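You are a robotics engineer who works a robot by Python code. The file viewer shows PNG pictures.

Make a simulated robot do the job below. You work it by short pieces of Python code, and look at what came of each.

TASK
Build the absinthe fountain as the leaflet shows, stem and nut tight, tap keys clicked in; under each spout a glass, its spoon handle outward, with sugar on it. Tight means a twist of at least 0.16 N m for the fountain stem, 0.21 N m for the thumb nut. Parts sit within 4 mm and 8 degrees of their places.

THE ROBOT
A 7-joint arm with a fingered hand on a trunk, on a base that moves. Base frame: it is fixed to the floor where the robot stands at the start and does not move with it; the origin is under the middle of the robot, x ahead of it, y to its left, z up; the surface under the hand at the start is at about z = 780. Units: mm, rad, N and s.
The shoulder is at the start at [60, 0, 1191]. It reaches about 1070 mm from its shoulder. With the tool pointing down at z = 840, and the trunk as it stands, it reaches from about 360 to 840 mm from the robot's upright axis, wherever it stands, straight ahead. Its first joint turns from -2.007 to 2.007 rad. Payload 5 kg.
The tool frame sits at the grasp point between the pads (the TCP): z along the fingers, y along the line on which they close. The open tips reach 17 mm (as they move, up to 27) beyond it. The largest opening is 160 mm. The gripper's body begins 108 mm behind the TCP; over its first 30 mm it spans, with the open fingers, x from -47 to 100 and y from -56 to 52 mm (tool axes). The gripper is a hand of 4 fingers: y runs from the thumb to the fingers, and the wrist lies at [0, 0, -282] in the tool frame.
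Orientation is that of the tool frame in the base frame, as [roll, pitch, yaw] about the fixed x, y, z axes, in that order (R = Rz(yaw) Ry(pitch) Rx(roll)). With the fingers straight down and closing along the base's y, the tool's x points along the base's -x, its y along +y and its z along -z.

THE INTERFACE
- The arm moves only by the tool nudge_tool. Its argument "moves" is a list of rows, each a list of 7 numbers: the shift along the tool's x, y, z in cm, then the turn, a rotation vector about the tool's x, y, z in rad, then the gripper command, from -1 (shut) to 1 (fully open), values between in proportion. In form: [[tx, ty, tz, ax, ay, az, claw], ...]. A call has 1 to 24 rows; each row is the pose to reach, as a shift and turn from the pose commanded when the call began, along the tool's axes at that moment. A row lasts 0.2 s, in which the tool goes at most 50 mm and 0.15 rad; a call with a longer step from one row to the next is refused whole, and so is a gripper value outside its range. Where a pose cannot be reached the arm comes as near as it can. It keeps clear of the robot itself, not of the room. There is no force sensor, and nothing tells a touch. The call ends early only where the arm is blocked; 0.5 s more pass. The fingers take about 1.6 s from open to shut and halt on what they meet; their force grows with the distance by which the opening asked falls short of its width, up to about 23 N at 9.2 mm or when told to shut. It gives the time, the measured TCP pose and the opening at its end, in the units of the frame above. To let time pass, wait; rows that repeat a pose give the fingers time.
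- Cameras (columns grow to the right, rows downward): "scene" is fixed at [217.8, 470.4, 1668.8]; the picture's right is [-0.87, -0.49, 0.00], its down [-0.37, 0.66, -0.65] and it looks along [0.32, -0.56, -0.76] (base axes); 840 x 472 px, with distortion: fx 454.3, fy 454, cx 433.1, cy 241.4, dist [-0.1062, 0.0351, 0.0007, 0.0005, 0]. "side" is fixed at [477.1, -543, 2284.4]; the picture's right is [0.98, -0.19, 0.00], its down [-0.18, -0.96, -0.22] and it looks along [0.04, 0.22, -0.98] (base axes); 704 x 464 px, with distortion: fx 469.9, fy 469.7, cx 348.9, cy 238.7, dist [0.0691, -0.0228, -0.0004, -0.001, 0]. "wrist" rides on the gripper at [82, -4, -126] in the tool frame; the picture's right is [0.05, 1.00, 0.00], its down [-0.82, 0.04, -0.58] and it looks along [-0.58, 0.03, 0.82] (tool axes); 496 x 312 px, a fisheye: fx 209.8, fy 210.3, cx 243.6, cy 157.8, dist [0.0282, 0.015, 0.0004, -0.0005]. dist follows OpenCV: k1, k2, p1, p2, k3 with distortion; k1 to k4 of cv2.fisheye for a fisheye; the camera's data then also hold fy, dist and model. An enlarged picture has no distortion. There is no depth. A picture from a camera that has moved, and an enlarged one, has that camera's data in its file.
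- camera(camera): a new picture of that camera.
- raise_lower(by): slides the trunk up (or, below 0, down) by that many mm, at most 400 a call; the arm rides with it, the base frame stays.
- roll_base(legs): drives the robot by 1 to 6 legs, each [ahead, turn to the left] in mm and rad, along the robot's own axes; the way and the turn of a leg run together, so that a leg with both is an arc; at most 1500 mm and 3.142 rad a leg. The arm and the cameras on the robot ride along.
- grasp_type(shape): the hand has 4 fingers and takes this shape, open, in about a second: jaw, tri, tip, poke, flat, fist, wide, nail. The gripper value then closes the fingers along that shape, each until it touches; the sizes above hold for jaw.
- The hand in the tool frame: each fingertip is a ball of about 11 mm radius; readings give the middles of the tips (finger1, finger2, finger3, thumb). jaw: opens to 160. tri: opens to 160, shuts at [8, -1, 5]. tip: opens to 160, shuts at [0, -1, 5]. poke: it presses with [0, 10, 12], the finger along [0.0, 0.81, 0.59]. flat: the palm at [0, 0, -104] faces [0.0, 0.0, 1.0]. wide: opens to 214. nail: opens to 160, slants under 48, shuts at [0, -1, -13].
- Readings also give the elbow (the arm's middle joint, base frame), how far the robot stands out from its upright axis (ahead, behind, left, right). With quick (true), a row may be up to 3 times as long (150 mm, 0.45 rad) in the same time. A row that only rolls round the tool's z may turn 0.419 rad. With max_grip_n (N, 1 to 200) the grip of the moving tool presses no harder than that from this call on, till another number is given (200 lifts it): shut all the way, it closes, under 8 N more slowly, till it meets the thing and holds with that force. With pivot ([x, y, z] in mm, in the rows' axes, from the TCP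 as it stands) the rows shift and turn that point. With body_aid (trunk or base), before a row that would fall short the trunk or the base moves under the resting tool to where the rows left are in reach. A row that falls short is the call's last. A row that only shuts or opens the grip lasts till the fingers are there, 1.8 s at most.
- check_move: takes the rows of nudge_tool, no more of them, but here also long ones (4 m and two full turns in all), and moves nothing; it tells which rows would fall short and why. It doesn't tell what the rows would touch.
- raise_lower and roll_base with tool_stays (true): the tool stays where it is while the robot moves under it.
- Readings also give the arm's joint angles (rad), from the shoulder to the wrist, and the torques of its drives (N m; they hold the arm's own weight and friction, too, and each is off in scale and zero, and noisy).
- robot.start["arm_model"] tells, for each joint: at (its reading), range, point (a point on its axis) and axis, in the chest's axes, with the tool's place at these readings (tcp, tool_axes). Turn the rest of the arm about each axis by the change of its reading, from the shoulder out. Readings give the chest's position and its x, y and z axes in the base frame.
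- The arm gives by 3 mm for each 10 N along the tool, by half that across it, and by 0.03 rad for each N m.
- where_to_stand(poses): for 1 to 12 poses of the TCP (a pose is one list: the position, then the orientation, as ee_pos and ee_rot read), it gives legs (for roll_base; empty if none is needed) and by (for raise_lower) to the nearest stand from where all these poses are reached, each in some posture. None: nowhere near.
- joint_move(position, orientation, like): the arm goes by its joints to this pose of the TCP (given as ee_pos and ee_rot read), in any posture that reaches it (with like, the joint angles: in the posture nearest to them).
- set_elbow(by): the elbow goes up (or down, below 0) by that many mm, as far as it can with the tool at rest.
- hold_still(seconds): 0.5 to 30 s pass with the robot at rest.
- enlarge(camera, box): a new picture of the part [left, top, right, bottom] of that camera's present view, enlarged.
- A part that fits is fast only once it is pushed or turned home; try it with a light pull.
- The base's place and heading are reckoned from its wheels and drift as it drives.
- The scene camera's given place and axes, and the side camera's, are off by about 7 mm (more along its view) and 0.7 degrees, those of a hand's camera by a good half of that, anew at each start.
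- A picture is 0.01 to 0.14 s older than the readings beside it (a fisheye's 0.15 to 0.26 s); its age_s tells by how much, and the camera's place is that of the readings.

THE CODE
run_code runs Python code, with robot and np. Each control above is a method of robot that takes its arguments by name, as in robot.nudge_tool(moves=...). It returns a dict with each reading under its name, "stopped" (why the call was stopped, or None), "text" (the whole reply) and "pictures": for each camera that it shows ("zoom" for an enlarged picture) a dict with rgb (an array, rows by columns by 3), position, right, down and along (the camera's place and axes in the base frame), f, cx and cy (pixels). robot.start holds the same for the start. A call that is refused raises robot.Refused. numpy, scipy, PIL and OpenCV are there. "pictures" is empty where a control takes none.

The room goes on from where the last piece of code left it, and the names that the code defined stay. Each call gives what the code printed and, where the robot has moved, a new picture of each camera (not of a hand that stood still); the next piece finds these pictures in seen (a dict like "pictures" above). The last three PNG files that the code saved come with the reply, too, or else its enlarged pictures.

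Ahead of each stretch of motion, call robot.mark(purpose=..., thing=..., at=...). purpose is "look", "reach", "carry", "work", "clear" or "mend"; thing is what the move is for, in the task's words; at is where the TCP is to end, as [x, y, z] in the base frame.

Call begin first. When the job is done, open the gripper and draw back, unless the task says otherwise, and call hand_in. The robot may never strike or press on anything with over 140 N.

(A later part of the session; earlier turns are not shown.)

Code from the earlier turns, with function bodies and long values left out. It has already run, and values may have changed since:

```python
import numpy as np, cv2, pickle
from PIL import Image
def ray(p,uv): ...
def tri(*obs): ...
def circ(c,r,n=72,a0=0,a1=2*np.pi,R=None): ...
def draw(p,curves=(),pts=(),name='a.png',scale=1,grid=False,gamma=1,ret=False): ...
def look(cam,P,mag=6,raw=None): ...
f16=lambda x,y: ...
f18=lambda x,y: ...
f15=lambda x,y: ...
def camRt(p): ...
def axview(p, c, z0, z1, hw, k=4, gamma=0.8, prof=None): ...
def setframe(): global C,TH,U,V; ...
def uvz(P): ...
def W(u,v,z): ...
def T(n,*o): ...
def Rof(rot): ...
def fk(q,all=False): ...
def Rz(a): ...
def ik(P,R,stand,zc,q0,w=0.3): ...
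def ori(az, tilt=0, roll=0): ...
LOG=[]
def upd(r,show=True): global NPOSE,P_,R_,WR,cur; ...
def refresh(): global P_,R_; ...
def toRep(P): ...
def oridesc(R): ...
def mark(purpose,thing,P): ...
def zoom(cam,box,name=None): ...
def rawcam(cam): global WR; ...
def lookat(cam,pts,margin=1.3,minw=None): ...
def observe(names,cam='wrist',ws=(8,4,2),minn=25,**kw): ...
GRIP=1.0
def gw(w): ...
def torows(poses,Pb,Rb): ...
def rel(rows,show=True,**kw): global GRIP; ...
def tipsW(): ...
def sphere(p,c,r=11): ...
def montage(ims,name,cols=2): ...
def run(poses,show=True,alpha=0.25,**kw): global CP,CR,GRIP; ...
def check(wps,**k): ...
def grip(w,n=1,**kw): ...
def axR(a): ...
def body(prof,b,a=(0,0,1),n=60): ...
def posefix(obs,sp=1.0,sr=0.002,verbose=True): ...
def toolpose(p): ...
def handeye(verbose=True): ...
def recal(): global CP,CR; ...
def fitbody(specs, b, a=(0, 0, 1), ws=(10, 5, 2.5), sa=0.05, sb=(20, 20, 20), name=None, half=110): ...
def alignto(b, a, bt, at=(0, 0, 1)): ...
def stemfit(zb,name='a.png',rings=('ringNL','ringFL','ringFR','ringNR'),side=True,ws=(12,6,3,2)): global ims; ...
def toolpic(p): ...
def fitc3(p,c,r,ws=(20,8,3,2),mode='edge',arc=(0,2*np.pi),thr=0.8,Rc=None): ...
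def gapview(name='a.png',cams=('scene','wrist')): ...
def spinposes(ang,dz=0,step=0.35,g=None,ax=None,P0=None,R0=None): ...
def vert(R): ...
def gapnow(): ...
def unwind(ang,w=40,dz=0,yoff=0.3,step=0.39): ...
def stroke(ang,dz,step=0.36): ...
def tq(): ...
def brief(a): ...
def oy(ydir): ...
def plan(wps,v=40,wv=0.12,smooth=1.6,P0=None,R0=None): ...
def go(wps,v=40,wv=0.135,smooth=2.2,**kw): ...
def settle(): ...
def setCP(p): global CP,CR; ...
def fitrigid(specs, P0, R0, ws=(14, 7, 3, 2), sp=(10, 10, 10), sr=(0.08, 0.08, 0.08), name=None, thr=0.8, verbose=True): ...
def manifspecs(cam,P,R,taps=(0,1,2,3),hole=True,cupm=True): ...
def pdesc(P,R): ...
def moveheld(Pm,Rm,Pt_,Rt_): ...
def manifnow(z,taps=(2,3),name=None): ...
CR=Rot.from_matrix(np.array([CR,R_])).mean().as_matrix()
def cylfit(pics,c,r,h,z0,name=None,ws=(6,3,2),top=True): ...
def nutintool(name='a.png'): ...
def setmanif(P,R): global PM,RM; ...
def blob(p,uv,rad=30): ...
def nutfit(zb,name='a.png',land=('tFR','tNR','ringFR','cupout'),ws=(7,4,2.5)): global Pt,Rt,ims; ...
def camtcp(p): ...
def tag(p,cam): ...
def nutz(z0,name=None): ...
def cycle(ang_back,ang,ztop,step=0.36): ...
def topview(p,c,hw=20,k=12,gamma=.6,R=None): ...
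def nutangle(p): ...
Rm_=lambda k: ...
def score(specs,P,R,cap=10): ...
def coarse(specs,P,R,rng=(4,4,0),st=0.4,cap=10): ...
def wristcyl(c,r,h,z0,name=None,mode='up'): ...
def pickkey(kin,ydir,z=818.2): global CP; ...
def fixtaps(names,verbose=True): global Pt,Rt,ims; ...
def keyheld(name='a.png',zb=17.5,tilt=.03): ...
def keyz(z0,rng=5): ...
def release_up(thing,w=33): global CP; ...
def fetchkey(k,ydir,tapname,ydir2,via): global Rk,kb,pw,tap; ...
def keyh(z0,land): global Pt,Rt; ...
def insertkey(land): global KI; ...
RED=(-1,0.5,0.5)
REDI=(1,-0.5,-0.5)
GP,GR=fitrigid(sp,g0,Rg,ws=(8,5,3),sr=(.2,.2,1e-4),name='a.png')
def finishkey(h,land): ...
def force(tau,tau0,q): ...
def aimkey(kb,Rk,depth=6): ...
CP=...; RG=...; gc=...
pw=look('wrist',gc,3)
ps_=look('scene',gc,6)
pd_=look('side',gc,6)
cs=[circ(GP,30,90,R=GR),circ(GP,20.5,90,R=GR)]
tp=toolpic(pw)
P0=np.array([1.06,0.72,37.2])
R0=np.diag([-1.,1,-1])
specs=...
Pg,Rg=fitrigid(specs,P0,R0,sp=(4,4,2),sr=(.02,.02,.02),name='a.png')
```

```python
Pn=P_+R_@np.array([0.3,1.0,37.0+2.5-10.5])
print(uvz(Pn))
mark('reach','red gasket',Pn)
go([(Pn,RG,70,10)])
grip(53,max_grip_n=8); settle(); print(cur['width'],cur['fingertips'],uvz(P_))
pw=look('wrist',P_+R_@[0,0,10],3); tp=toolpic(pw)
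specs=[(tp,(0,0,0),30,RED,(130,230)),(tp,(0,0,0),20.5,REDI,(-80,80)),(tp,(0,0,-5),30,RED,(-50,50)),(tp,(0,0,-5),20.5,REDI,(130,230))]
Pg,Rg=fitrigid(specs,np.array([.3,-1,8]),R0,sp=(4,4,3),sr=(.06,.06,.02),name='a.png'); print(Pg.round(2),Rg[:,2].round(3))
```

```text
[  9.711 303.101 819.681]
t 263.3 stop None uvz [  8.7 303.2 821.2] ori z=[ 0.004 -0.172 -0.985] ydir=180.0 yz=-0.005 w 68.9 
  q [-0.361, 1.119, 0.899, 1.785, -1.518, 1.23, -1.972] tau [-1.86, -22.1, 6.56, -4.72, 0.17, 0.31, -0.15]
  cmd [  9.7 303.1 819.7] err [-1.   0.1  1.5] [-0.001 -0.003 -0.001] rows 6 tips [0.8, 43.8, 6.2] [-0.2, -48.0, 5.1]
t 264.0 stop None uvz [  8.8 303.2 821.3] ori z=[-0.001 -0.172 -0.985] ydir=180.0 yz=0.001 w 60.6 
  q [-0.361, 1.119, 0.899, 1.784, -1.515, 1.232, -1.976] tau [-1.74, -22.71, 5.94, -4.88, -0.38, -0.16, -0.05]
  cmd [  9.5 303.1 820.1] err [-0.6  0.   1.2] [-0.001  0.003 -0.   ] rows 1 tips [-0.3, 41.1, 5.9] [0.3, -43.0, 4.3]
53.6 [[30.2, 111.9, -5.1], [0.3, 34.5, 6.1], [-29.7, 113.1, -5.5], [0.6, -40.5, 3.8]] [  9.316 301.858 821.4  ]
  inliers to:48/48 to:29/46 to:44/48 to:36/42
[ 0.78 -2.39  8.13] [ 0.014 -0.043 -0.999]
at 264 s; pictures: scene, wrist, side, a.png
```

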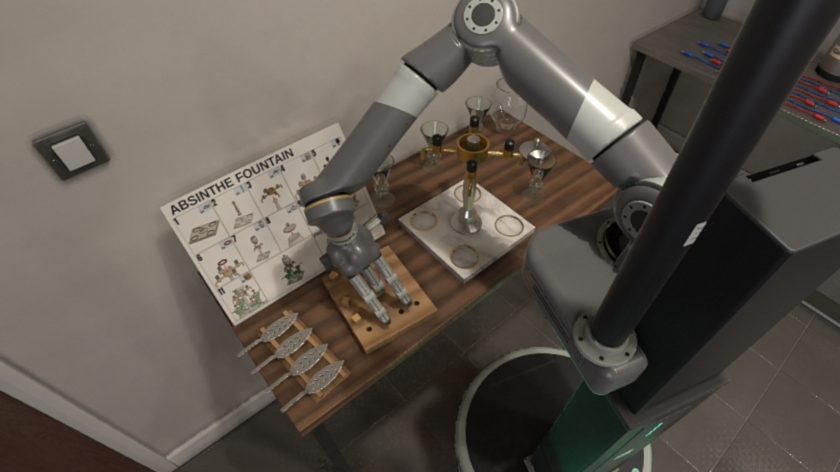

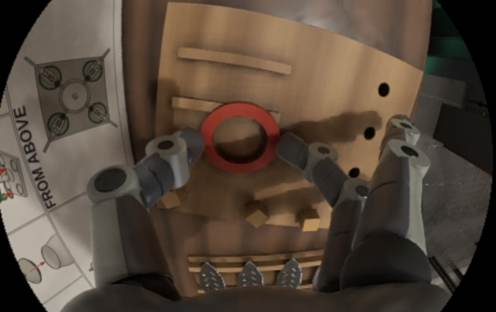

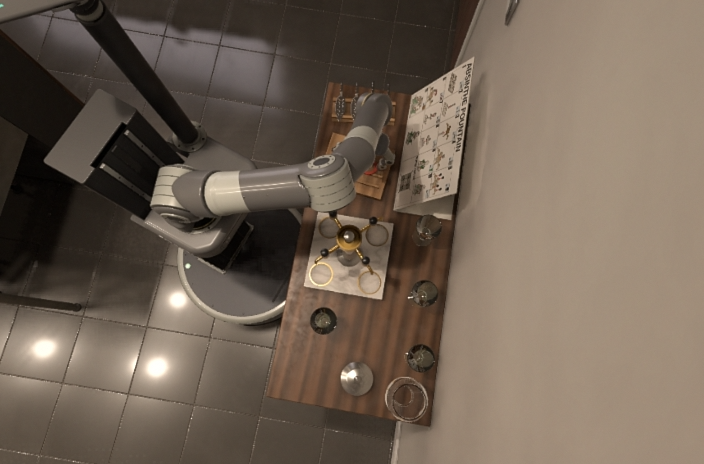

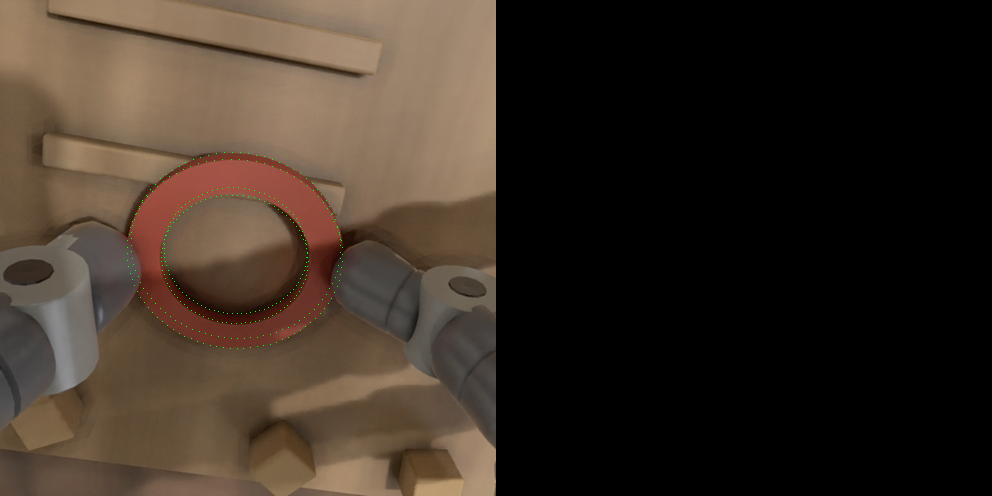

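```python
a=look('side',gc,8); b=look('scene',gc,6)
c=look('wrist',P_+R_@[0,-32,8],8); d=look('wrist',P_+R_@[0,30,8],8)
cs=[circ(GP,30,90,R=GR),circ(GP,20.5,90,R=GR)]
tips=[P_+R_@np.array(f) for f in cur['fingertips']]
montage([draw(q,cs,pts=tips,ret=True,gamma=.7) for q in (a,b)]+[draw(q,[],ret=True,gamma=.6) for q in (c,d)],'a.png',2)
print((R_.T@(GP-P_)).round(2))
```

```text
[-3.05 -2.04 10.74]
at 264 s; pictures: a.png
```

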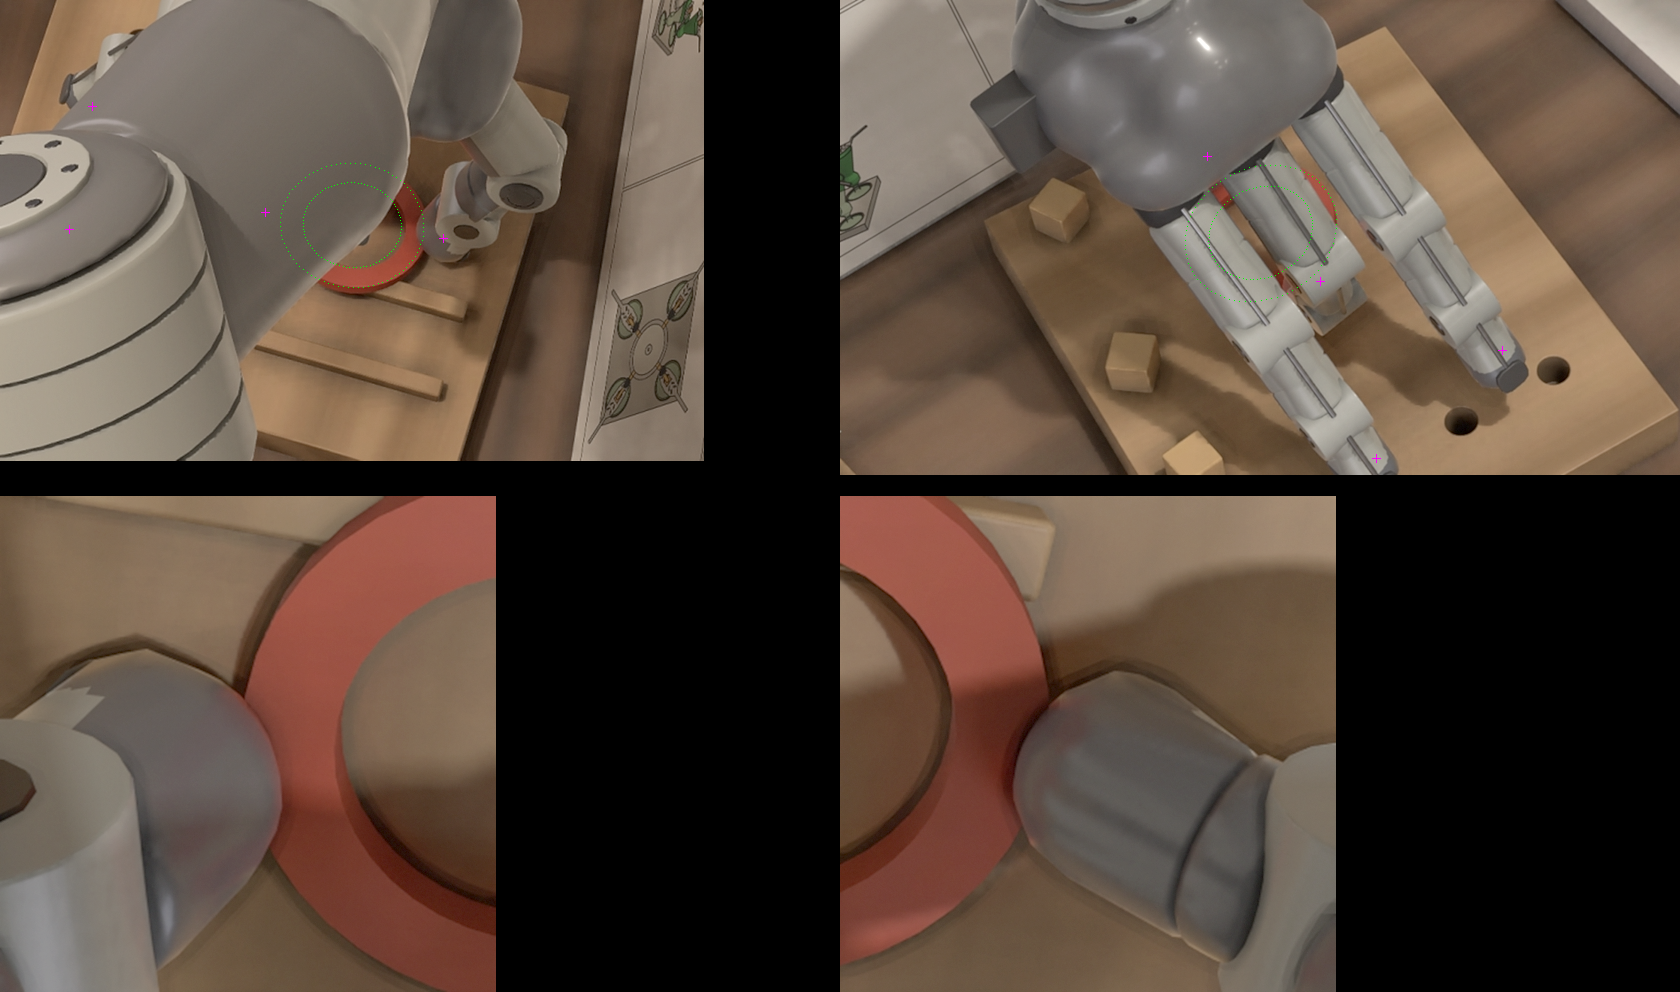

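```python
Pn=CP+RG@np.array([-0.5,0,3.2])
mark('reach','red gasket',Pn)
run([(CP,CR,gw(65)),(Pn,CR,gw(65)),(Pn,CR,gw(65))],alpha=0)
print(force(np.array(LOG[-1]['joint torques']),np.array(LOG[-4]['joint torques']),np.array(cur['joint angles'])))
settle()
pw=look('wrist',P_+R_@[0,0,10],3); tp=toolpic(pw)
specs=[(tp,(0,0,0),30,RED,(130,230)),(tp,(0,0,0),20.5,REDI,(-80,80)),(tp,(0,0,-5),30,RED,(-50,50)),(tp,(0,0,-5),20.5,REDI,(130,230))]
Pg,Rg=fitrigid(specs,np.array([.3,-1,5]),R0,sp=(4,4,3),sr=(.06,.06,.02),name='a.png'); print(Pg.round(2),Rg[:,2].round(3),uvz(P_),(R_.T@(GP-P_)).round(2))
```

```text
t 266.4 stop None uvz [  9.1 301.8 820.9] ori z=[ 0.001 -0.17  -0.985] ydir=179.9 yz=-0.002 w 65.4 
  q [-0.363, 1.122, 0.897, 1.782, -1.517, 1.23, -1.976] tau [-2.47, -20.11, 6.28, -5.25, -0.13, -0.51, -0.15]
  cmd [  9.5 303.1 816.8] err [-0.3 -1.3  4.1] [ 0.002  0.001 -0.001] rows 3 tips [-0.2, 40.8, 5.2] [-0.1, -46.4, 4.6]
[ 0.569  2.644 -5.22 ]
  inliers to:46/48 to:39/48 to:36/48 to:43/45
[ 1.16 -2.1   7.71] [ 0.007 -0.043 -0.999] [  9.316 301.858 821.2  ] [-3.01 -2.   10.55]
at 267 s; pictures: scene, wrist, side, a.png
```

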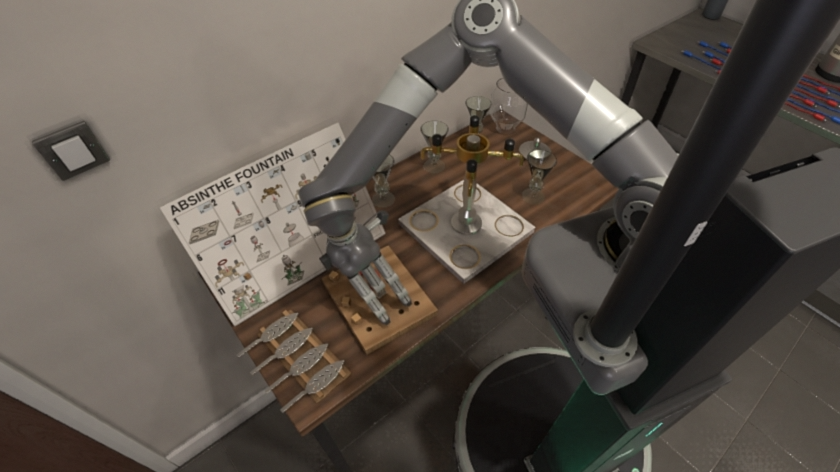

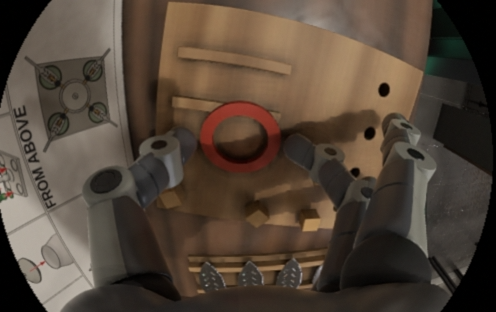

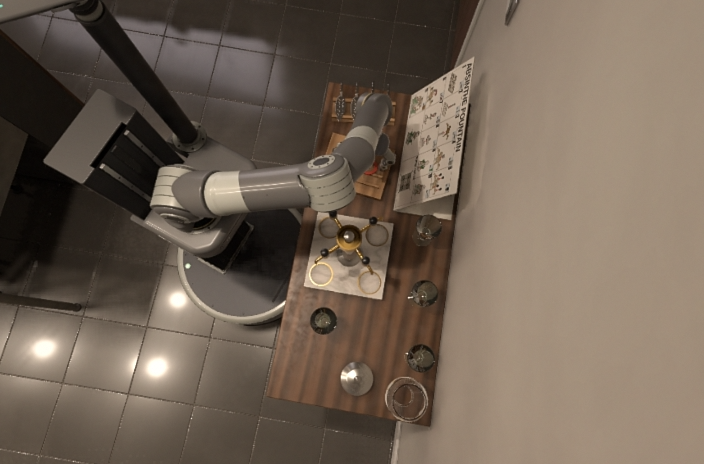

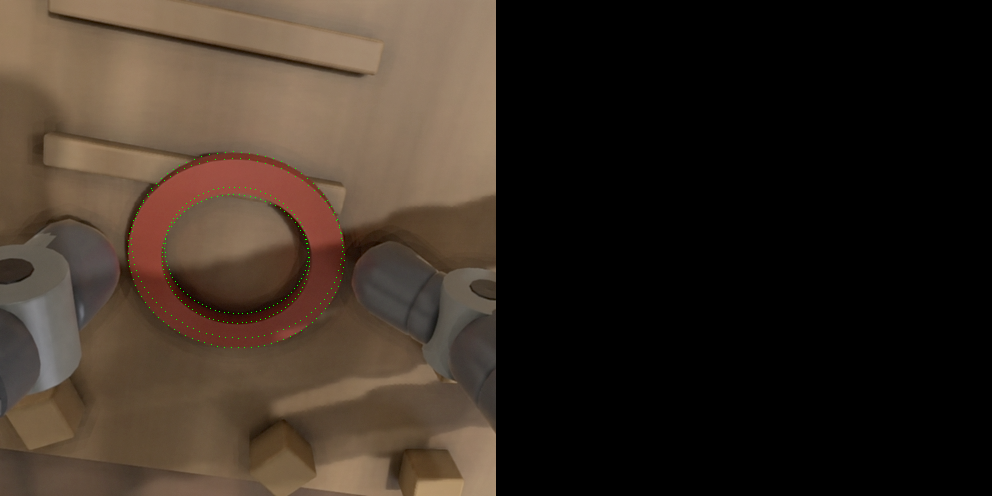

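```python
Pn=CP+RG@np.array([0.5,0,-3.2])
run([(Pn,CR,gw(65)),(Pn,CR,gw(44))],alpha=0,max_grip_n=8)
settle(); print(cur['width'],cur['fingertips'],uvz(P_))
pw=look('wrist',P_+R_@[0,0,10],3); tp=toolpic(pw)
specs=[(tp,(0,0,0),30,RED,(130,230)),(tp,(0,0,0),20.5,REDI,(-80,80)),(tp,(0,0,-5),30,RED,(-50,50)),(tp,(0,0,-5),20.5,REDI,(130,230))]
Pg,Rg=fitrigid(specs,np.array([.8,-2,8]),R0,sp=(4,4,3),sr=(.06,.06,.02),name='a.png'); print(Pg.round(2),Rg[:,2].round(3),uvz(P_),(R_.T@(GP-P_)).round(2))
```

```text
t 267.8 stop None uvz [  8.1 303.5 821.7] ori z=[-0.003 -0.172 -0.985] ydir=180.0 yz=0.003 w 52.6 
  q [-0.361, 1.119, 0.899, 1.785, -1.511, 1.234, -1.977] tau [-1.48, -22.7, 6.38, -6.34, -0.52, -0.22, 0.01]
  cmd [  9.5 303.1 820.1] err [-1.3  0.4  1.6] [-0.001  0.005 -0.001] rows 2 tips [0.4, 39.7, 7.6] [-0.3, -39.8, 4.0]
52.7 [[29.9, 117.8, -7.6], [-0.1, 37.2, 6.0], [-30.8, 114.0, -6.0], [0.4, -38.1, 4.1]] [  8.303 303.608 821.3  ]
  inliers to:47/48 to:38/47 to:32/48 to:40/43
[ 1.29 -0.03  8.2 ] [ 0.005 -0.055 -0.998] [  8.303 303.608 821.3  ] [-1.32 -3.07 10.94]
at 268 s; pictures: scene, wrist, side, a.png
```

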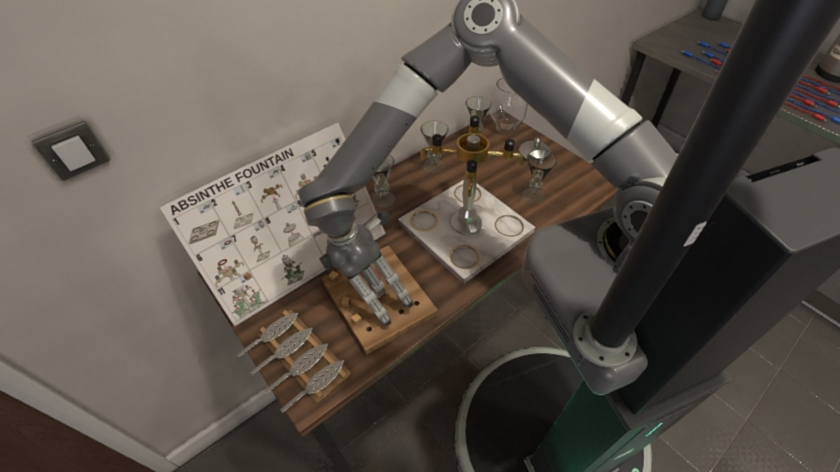

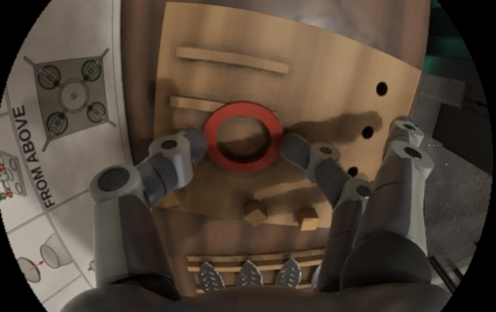

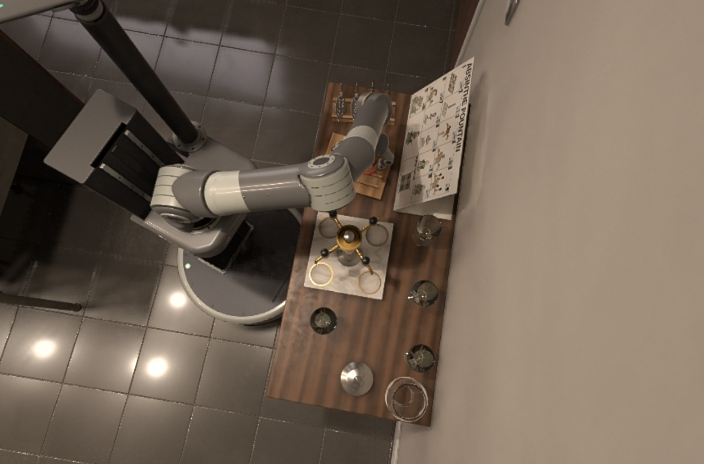

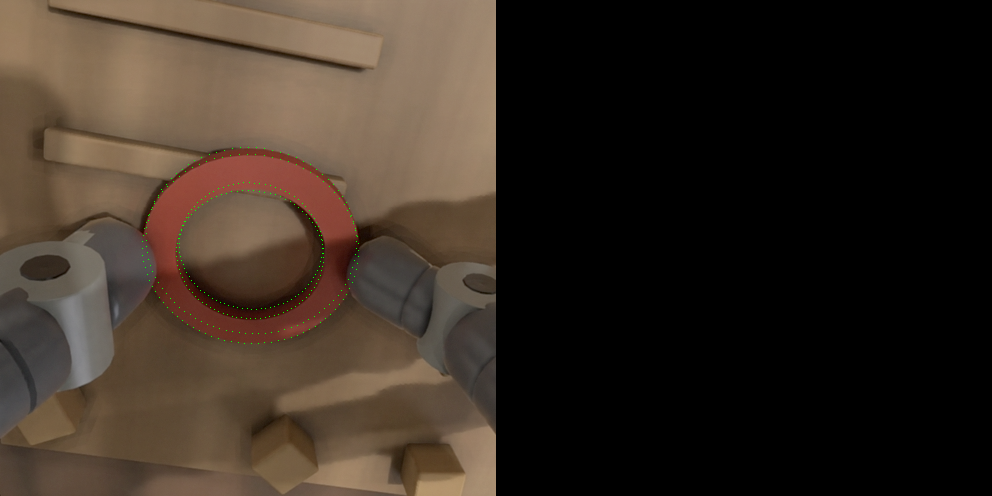

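```python
Pn=CP+np.array([0,0,24.])
mark('carry','red gasket',W(0.84,-0.29,1071))
go([(Pn,CR,None,6)])
settle(); print(cur['width'],cur['fingertips'],uvz(P_))
pw=look('wrist',P_+R_@[0,0,10],3); tp=toolpic(pw)
specs=[(tp,(0,0,0),30,RED,(130,230)),(tp,(0,0,0),20.5,REDI,(-80,80)),(tp,(0,0,-5),30,RED,(-50,50)),(tp,(0,0,-5),20.5,REDI,(130,230))]
Pg,Rg=fitrigid(specs,Pg,Rg,sp=(4,4,3),sr=(.06,.06,.02),name='a.png'); print(Pg.round(2),Rg[:,2].round(3),uvz(P_),(R_.T@(GP-P_)).round(2))
```

```text
t 270.1 stop None uvz [ 10.4 303.2 844.3] ori z=[ 0.004 -0.173 -0.985] ydir=-180.0 yz=-0.004 w 43.2 
  q [-0.349, 1.075, 0.918, 1.798, -1.484, 1.253, -2.0] tau [-1.69, -23.42, 7.73, -6.34, -0.1, 0.27, -0.14]
  cmd [  9.5 303.1 844.1] err [0.9 0.1 0.2] [-0.002 -0.001  0.   ] rows 7 tips [0.3, 32.5, 6.0] [0.2, -34.6, 3.4]
43.2 [[30.0, 124.3, -15.1], [0.3, 32.5, 6.0], [-30.2, 124.1, -13.5], [0.2, -34.6, 3.4]] [ 10.344 303.339 844.2  ]
  inliers to:14/16 to:41/46 to:48/48 to:26/33
[-3.35 -6.23 32.17] [ 0.06  -0.067 -0.996] [ 10.344 303.339 844.2  ] [-5.54 -0.94 33.44]
at 271 s; pictures: scene, wrist, side, a.png
```

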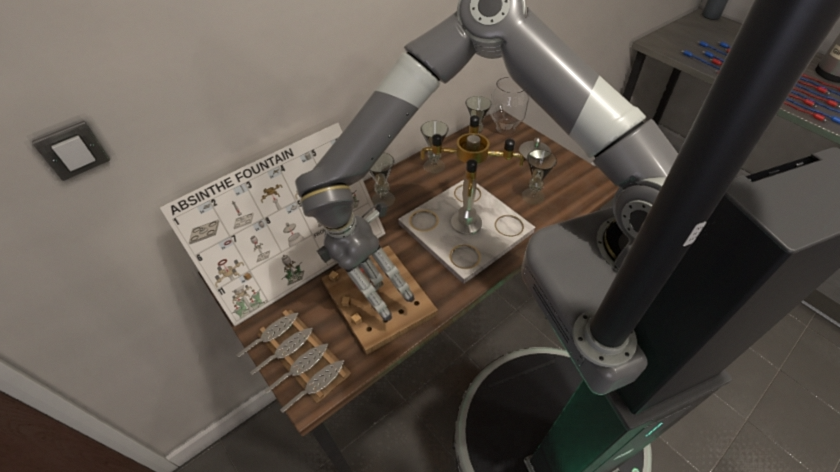

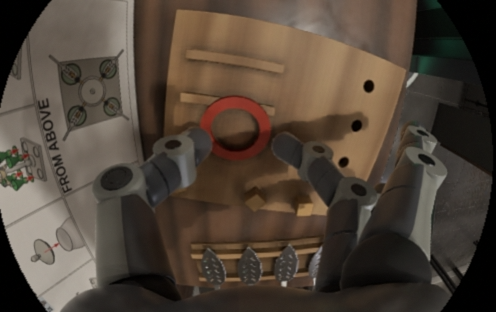

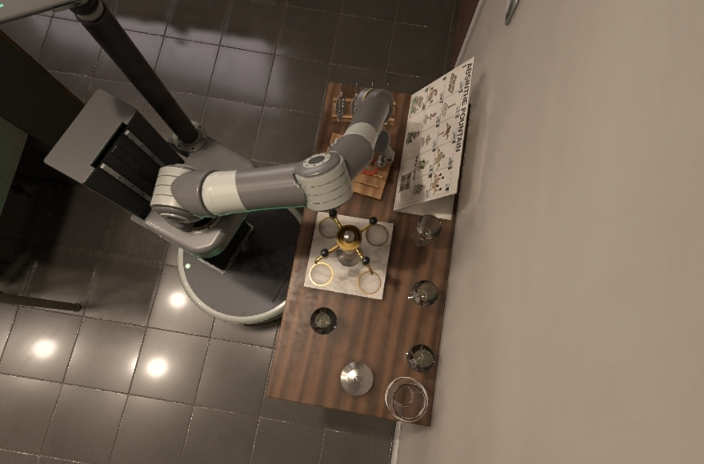

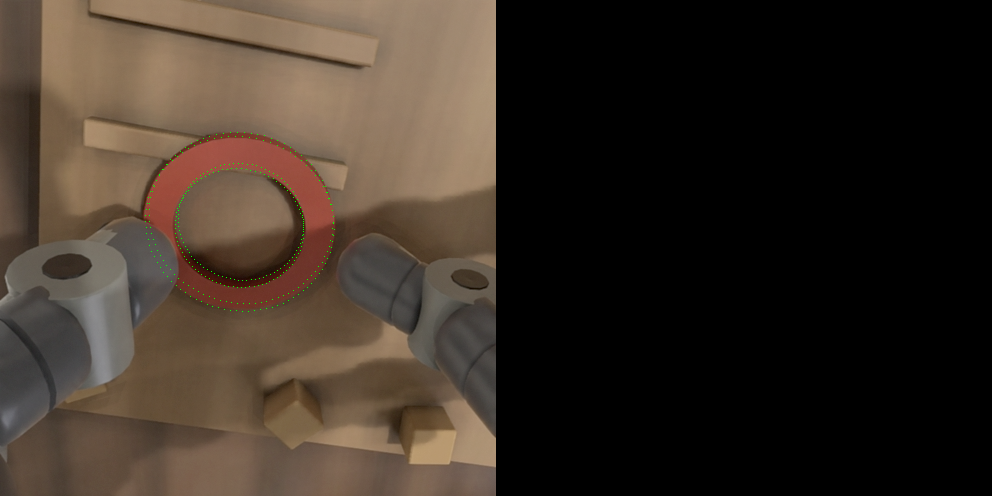

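```python
Pw=P_+R_@Pg; print('wrist',uvz(Pw))
a=look('side',gc,8); b=look('scene',gc,6)
cs=[circ(Pw,30,90,R=GR),circ(Pw,20.5,90,R=GR)]
montage([draw(q,cs,ret=True,gamma=.7) for q in (a,b)],'a.png',2)
for l in LOG[-60:]:
    f=l['fingertips']; print(l['time_s'],l['width'],f[0],f[1],f[3])
```

```text
wrist [ 16.686 301.071 811.958]
193.7 17.8 [29.8, 94.9, 5.3] [-0.1, 17.3, 6.5] [0.2, -20.1, 3.7]
194.6 17.6 [29.8, 94.9, 5.3] [-0.1, 17.3, 6.5] [-0.3, -20.9, 3.2]
195.1 17.4 [29.8, 94.9, 5.3] [-0.1, 17.3, 6.5] [-0.3, -20.9, 3.2]
195.8 20.5 [29.8, 94.9, 5.3] [-0.3, 19.1, 5.8] [-0.5, -23.1, 4.9]
202.8 33.7 [30.1, 123.1, -13.0] [-0.5, 26.7, 6.3] [-0.8, -30.2, 4.4]
203.3 33.7 [30.1, 123.1, -13.0] [-0.5, 26.7, 6.3] [-0.8, -30.2, 4.4]
204.8 32.2 [30.1, 123.1, -13.0] [-0.2, 26.2, 6.6] [-0.5, -29.0, 3.9]
206.3 17.4 [29.9, 107.2, -1.4] [0.2, 18.2, 6.2] [-1.0, -20.2, 3.0]
210.9 16.1 [30.0, 105.5, 0.3] [0.2, 18.2, 6.2] [0.4, -21.2, 4.2]
211.4 16.1 [30.0, 105.5, 0.3] [0.2, 18.2, 6.2] [0.4, -21.2, 4.2]
213.0 15.8 [30.9, 107.1, -0.8] [0.2, 18.2, 6.2] [-0.3, -20.2, 4.3]
213.5 16.2 [30.9, 107.1, -0.8] [0.2, 18.2, 6.2] [-0.3, -20.2, 4.3]
215.0 17.6 [29.7, 94.1, 3.9] [0.1, 17.6, 4.7] [-0.2, -19.0, 3.1]
215.5 17.7 [29.7, 94.1, 3.9] [0.1, 17.6, 4.7] [-0.2, -19.9, 2.9]
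216.3 17.0 [29.7, 94.1, 3.9] [0.1, 17.6, 4.7] [-0.2, -19.9, 2.9]
216.8 17.2 [29.7, 94.1, 3.9] [0.8, 17.7, 6.4] [-0.2, -19.9, 2.9]
217.5 19.8 [29.7, 94.1, 3.9] [-0.8, 21.1, 6.7] [-0.1, -21.7, 3.7]
221.3 34.7 [29.7, 123.8, -12.5] [0.3, 26.6, 6.1] [-0.3, -29.5, 3.5]
221.8 34.7 [29.7, 123.8, -12.5] [0.3, 26.6, 6.1] [-0.3, -29.5, 3.5]
223.5 32.5 [29.7, 123.8, -12.5] [-0.4, 26.5, 6.0] [-0.3, -29.5, 3.5]
224.2 18.6 [29.7, 123.8, -12.5] [-0.6, 18.3, 6.4] [-0.5, -23.8, 4.7]
228.4 17.3 [29.7, 101.9, 2.3] [0.3, 17.2, 6.4] [0.1, -21.9, 4.3]
229.0 17.3 [29.7, 101.9, 2.3] [0.3, 17.2, 6.4] [0.1, -21.9, 4.3]
230.5 17.7 [29.7, 101.9, 2.3] [0.3, 17.2, 6.4] [-0.1, -21.0, 3.1]
231.0 17.7 [29.7, 101.9, 2.3] [0.3, 17.2, 6.4] [-0.1, -21.0, 3.1]
232.5 17.3 [29.7, 101.9, 2.3] [0.3, 17.2, 6.4] [-0.1, -21.0, 3.1]
233.0 17.3 [29.7, 101.9, 2.3] [0.3, 17.2, 6.4] [-0.1, -21.0, 3.1]
234.4 17.6 [29.7, 101.9, 2.3] [0.0, 17.6, 5.0] [-0.1, -21.0, 3.1]
234.9 17.7 [29.7, 101.9, 2.3] [0.0, 17.6, 5.0] [-0.1, -21.0, 3.1]
235.8 17.2 [29.7, 101.9, 2.3] [-0.3, 15.7, 6.0] [-0.2, -23.0, 4.6]
236.3 17.2 [29.7, 101.9, 2.3] [-0.3, 15.7, 6.0] [-0.2, -23.0, 4.6]
236.7 17.2 [29.7, 101.9, 2.3] [0.9, 17.3, 5.4] [-0.2, -23.0, 4.6]
237.2 17.2 [29.7, 101.9, 2.3] [0.9, 17.3, 5.4] [-0.2, -23.0, 4.6]
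237.8 20.4 [29.7, 101.9, 2.3] [0.5, 18.6, 6.8] [-0.2, -24.8, 4.0]
241.8 33.9 [29.5, 125.3, -15.5] [0.1, 26.6, 5.7] [0.3, -30.0, 3.7]
242.3 33.9 [29.5, 125.3, -15.5] [0.1, 26.6, 5.7] [0.3, -30.0, 3.7]
243.5 32.4 [29.5, 125.3, -15.5] [0.2, 26.3, 5.8] [-0.3, -29.5, 4.7]
244.2 20.2 [29.5, 125.3, -15.5] [0.5, 18.6, 6.3] [0.6, -24.3, 4.7]
249.3 18.0 [29.9, 94.8, 4.0] [0.3, 16.2, 6.3] [-0.1, -21.2, 3.1]
249.8 18.0 [29.9, 94.8, 4.0] [0.3, 16.2, 6.3] [-0.1, -21.2, 3.1]
251.3 18.4 [29.9, 94.8, 4.0] [-0.1, 16.7, 4.0] [-0.1, -21.2, 3.1]
251.8 18.4 [29.9, 94.8, 4.0] [-0.1, 16.7, 4.0] [-0.1, -21.2, 3.1]
253.2 19.0 [29.9, 94.8, 4.0] [-0.1, 16.7, 4.0] [-0.1, -21.2, 3.1]
253.7 19.0 [29.9, 94.8, 4.0] [-0.1, 16.7, 4.0] [-0.1, -21.2, 3.1]
254.5 18.9 [29.9, 94.8, 4.0] [-0.1, 16.7, 4.0] [-0.1, -21.2, 3.1]
255.0 18.9 [29.9, 94.8, 4.0] [-0.1, 16.7, 4.0] [-0.1, -21.2, 3.1]
255.4 18.7 [29.9, 94.8, 4.0] [-0.1, 16.7, 4.0] [-0.1, -21.2, 3.1]
256.0 18.4 [29.9, 94.8, 4.0] [-0.1, 16.7, 4.0] [-0.1, -21.2, 3.1]
256.6 22.0 [29.9, 94.8, 4.0] [0.4, 20.9, 5.6] [0.5, -23.2, 4.2]
261.1 74.9 [29.9, 124.8, -15.4] [0.6, 47.7, 6.0] [0.0, -50.3, 4.5]
261.6 74.9 [29.9, 124.8, -15.4] [0.6, 47.7, 6.0] [0.0, -50.3, 4.5]
263.3 68.9 [30.3, 121.2, -11.9] [0.8, 43.8, 6.2] [-0.2, -48.0, 5.1]
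264.0 60.6 [30.2, 122.6, -13.8] [-0.3, 41.1, 5.9] [0.3, -43.0, 4.3]
264.5 53.6 [30.2, 111.9, -5.1] [0.3, 34.5, 6.1] [0.6, -40.5, 3.8]
266.4 65.4 [30.0, 111.4, -3.6] [-0.2, 40.8, 5.2] [-0.1, -46.4, 4.6]
266.9 65.1 [29.8, 111.9, -5.2] [-0.2, 40.8, 5.2] [0.5, -46.0, 3.1]
267.8 52.6 [29.8, 123.3, -13.0] [0.4, 39.7, 7.6] [-0.3, -39.8, 4.0]
268.3 52.7 [29.9, 117.8, -7.6] [-0.1, 37.2, 6.0] [0.4, -38.1, 4.1]
270.1 43.2 [29.8, 123.0, -13.8] [0.3, 32.5, 6.0] [0.2, -34.6, 3.4]
270.6 43.2 [30.0, 124.3, -15.1] [0.3, 32.5, 6.0] [0.2, -34.6, 3.4]
at 271 s; pictures: a.png
```

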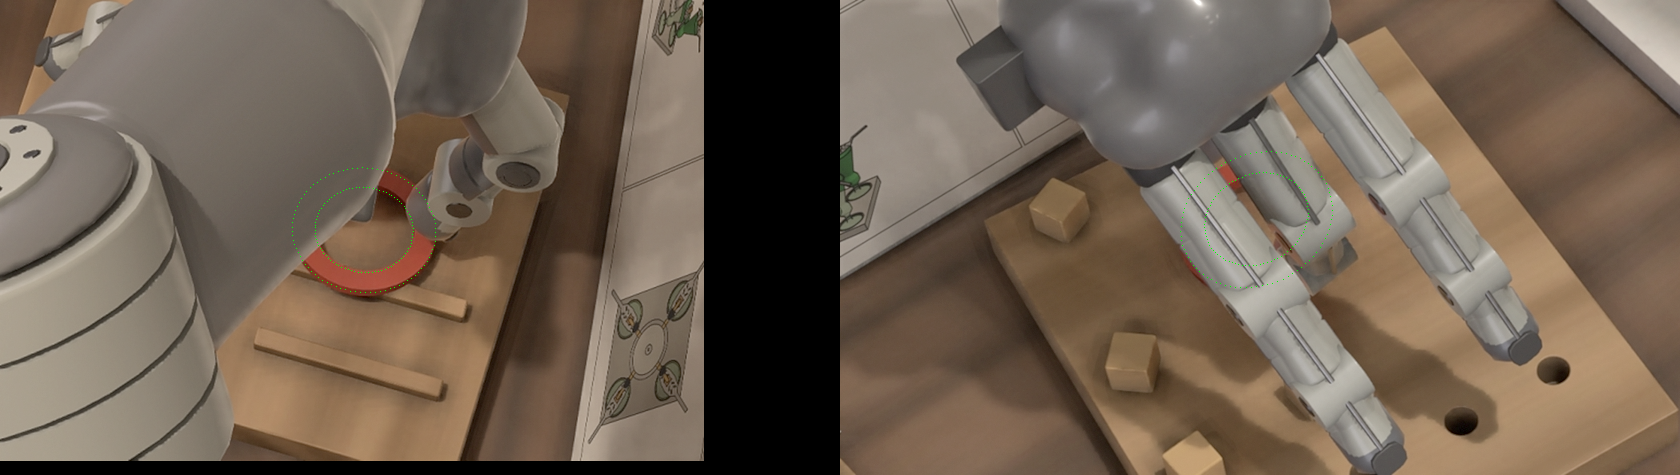

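```python
sp2=[(a,(0,0,0),30,RED,(60,150)),(a,(0,0,0),20.5,REDI,(-40,100)),(a,(0,0,-5),30,RED,(-50,50))]
P2,R2=fitrigid(sp2,Pw-[0,0,1.5],GR,sp=(4,4,.2),sr=(.003,.003,.003),name='b.png'); print(uvz(P2))
mark('mend','red gasket',W(-9.5,302,808))
upd(robot.grasp_type(shape='nail')); GRIP=1.
print(cur['fingertips'])
go([(W(-9.5,302.5,832),oy(180),21)],max_grip_n=8)
settle(); print(cur['width'],cur['fingertips'],uvz(P_))
pw=look('wrist',P_+R_@[0,-10,0],3)
a=look('side',P_,8); b=look('scene',P_,6)
montage([draw(q,[],ret=True,gamma=.7) for q in (pw,a,b)],'a.png',2)
```

```text
inliers si:17/24 si:44/47 si:31/45
[ 17.188 302.626 810.463]
t 271.6 stop None uvz [ 10.3 303.3 844.2] ori z=[ 0.004 -0.173 -0.985] ydir=-180.0 yz=-0.004 w 158.6 
  q [-0.349, 1.075, 0.918, 1.798, -1.484, 1.253, -2.0] tau [-1.81, -24.4, 7.19, -6.16, -0.15, 0.23, -0.06]
[[30.0, 124.3, -15.1], [0.7, 87.6, 6.9], [-30.2, 124.1, -13.5], [0.0, -90.3, 5.0]]
t 274.1 stop None uvz [ -9.6 303.7 832.5] ori z=[-0.004 -0.001 -1.   ] ydir=180.0 yz=0.004 w 39.7 
  q [-0.208, 1.086, 0.977, 1.946, -1.513, 1.037, -1.876] tau [-1.68, -21.49, 7.81, -5.53, -0.07, 0.09, -0.2]
  cmd [ -9.5 302.5 832. ] err [-0.1  1.2  0.5] [-0.001  0.004 -0.   ] rows 10 tips [0.3, 22.8, -11.6] [-0.4, -33.8, -14.6]
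24.7 [[30.6, 123.1, -13.9], [0.4, 20.2, -13.5], [-30.2, 124.1, -13.5], [-0.1, -26.1, -13.9]] [ -9.561 303.654 832.5  ]
at 275 s; pictures: scene, wrist, side, b.png, a.png
```

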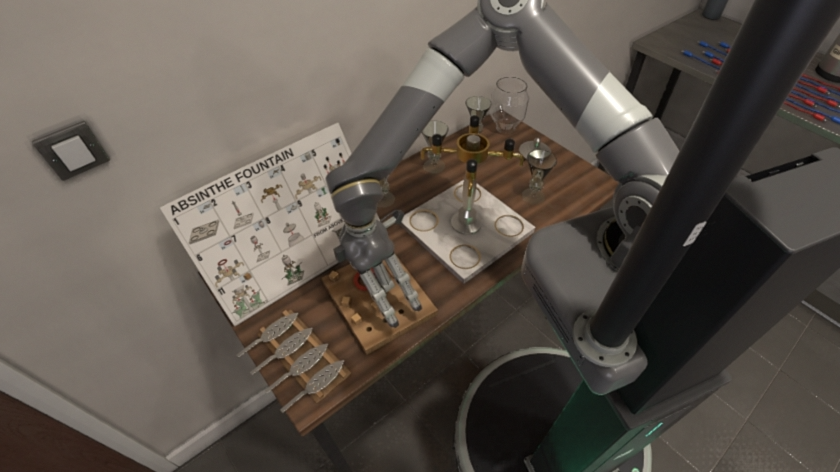

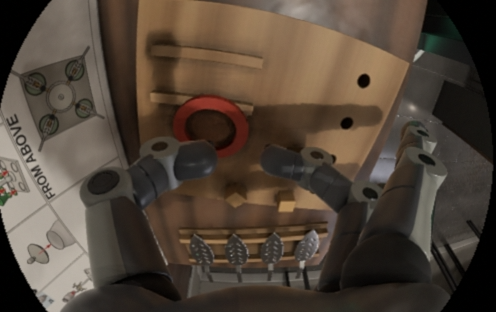

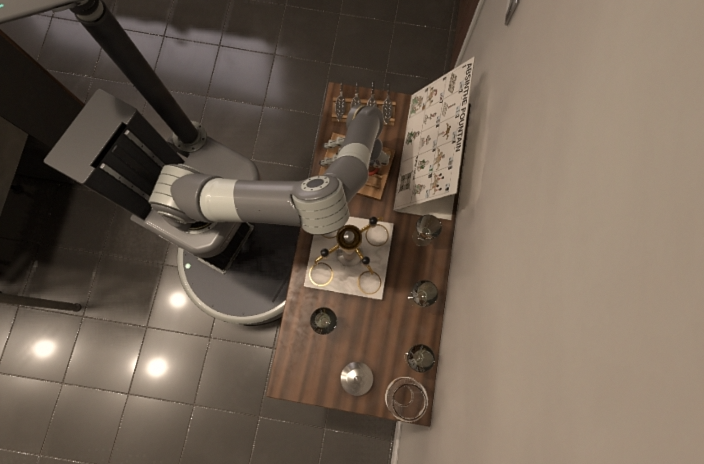

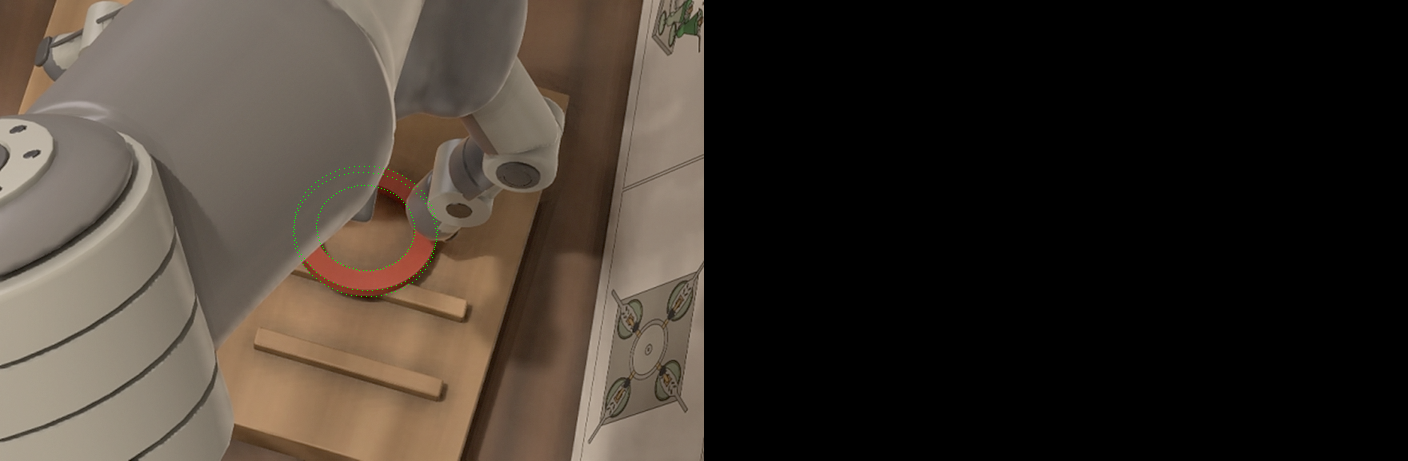

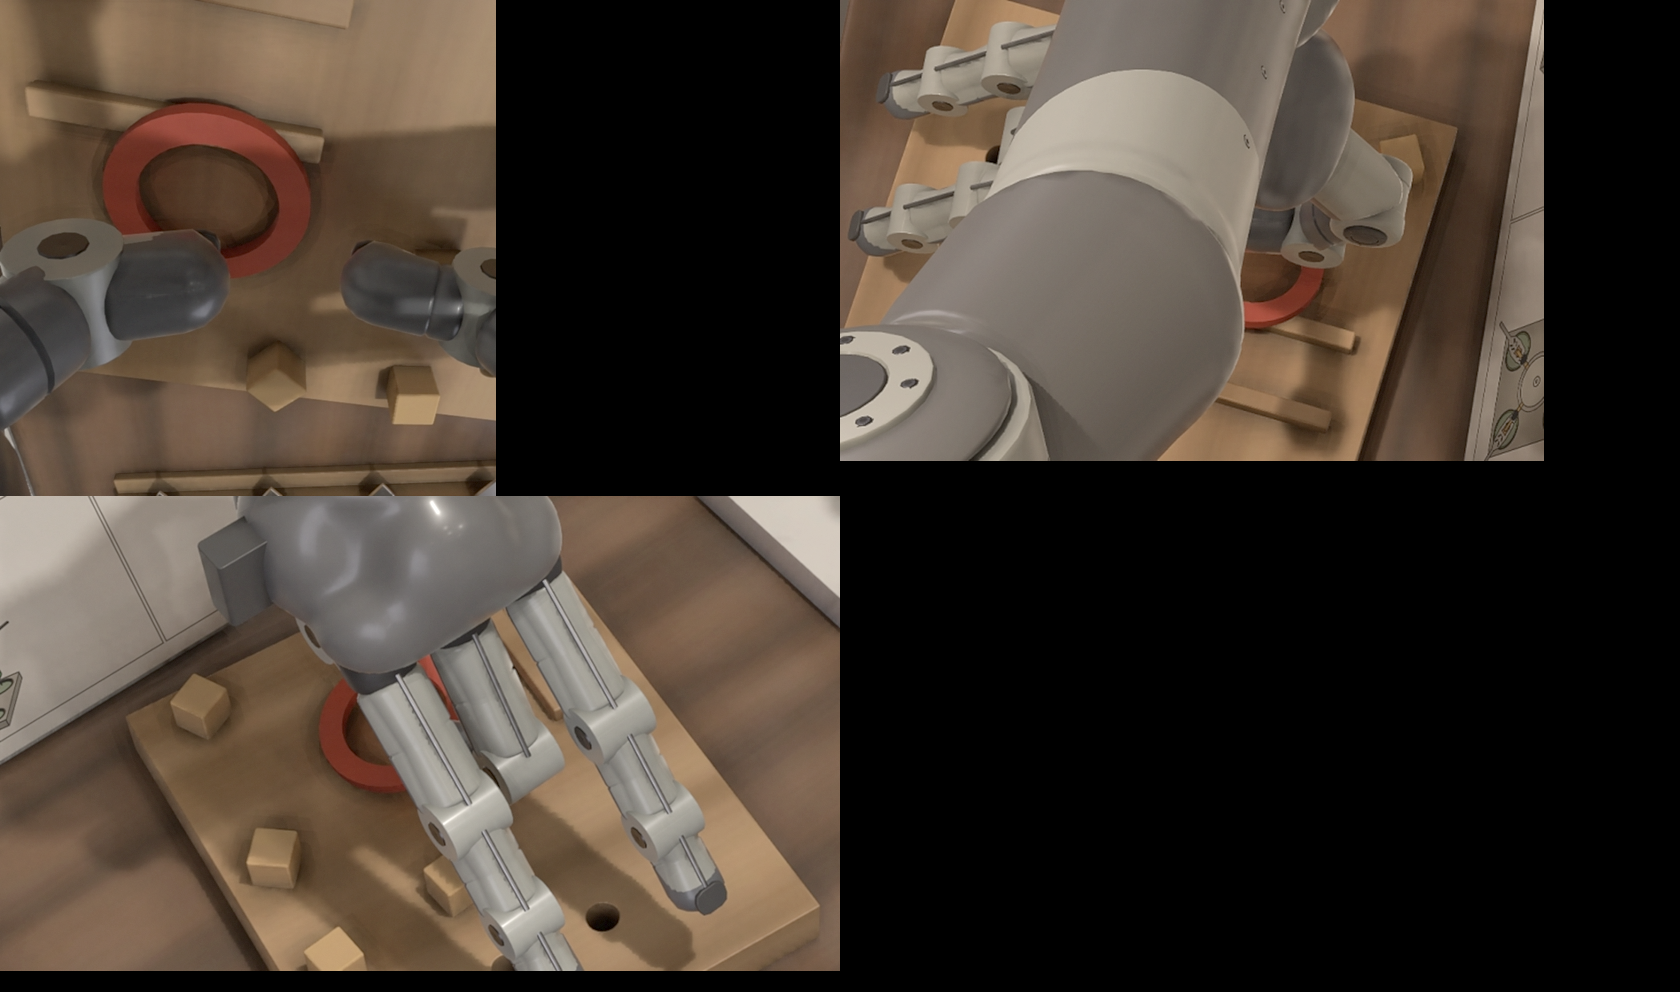

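```python
tl=lambda P:(R_.T@(np.array(P)-P_)).round(1)
print(tri((pw,(63,243)),(a,(471,257))))
tp=toolpic(pw)
def onx(p,uv,x):
    o,d=ray(p,uv); return (o+d*(x-o[0])/d[0]).round(1)
c=look('wrist',P_+R_@[0,-35,-10],5); d=look('wrist',P_+R_@[0,35,-10],5)
montage([draw(q,[],ret=True,gamma=.55,grid=True,scale=1.8) for q in (c,d)],'a.png',2)
print(ray(tp,(63,243)))
```

```text
(array([662.748, -11.12 , 855.968]), [1.02, 1.02])
(array([  80.296,   -4.738, -126.502]), array([-0.502, -0.355,  0.788]))
at 275 s; pictures: a.png
```

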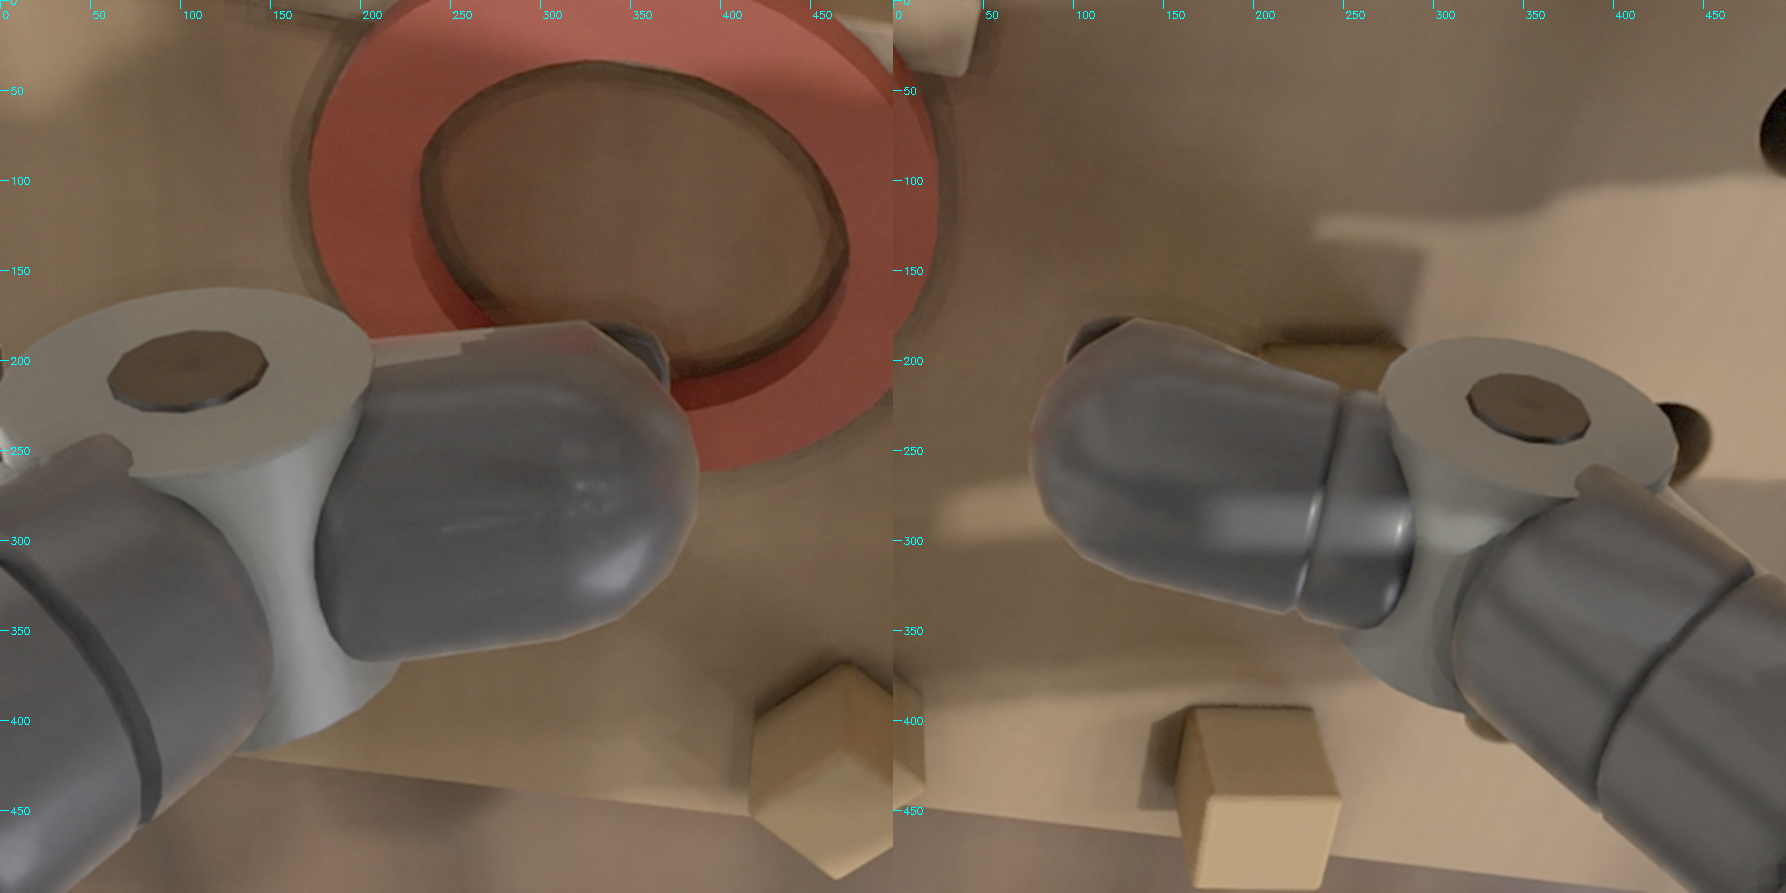

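```python
f1=P_+R_@np.array([30,124,-14.])
tc=toolpic(c); td_=toolpic(d)
for x in (3,5,7): print(x,[onx(tc,uv,x) for uv in ((345,179),(363,185),(371,203))],[onx(td_,uv,x) for uv in ((125,176),(104,182),(96,197))])
e=look('side',f1,16); f=look('scene',f1,16); g=look('wrist',f1,10)
cs=[circ(f1,11,60,R=np.array([R_[:,1],R_[:,2],R_[:,0]]).T)]
montage([draw(q,cs,ret=True,gamma=.55,grid=True,scale=1.1) for q in (e,f,g)],'a.png',2)
```

```text
3 [array([  3. , -24.8,   4.5]), array([  3. , -21.7,   2.8]), array([  3. , -19.9,  -2.4])] [array([ 3. , 19.6,  2.3]), array([ 3. , 16.1,  0.3]), array([ 3. , 14.5, -4.2])]
5 [array([  5. , -24.2,   1.1]), array([  5. , -21.3,  -0.5]), array([  5. , -19.5,  -5.6])] [array([ 5., 19., -1.]), array([ 5. , 15.6, -3. ]), array([ 5. , 14. , -7.3])]
7 [array([  7. , -23.7,  -2.3]), array([  7. , -20.8,  -3.8]), array([  7. , -19.1,  -8.8])] [array([ 7. , 18.4, -4.3]), array([ 7. , 15. , -6.3]), array([  7. ,  13.5, -10.5])]
at 275 s; pictures: a.png
```

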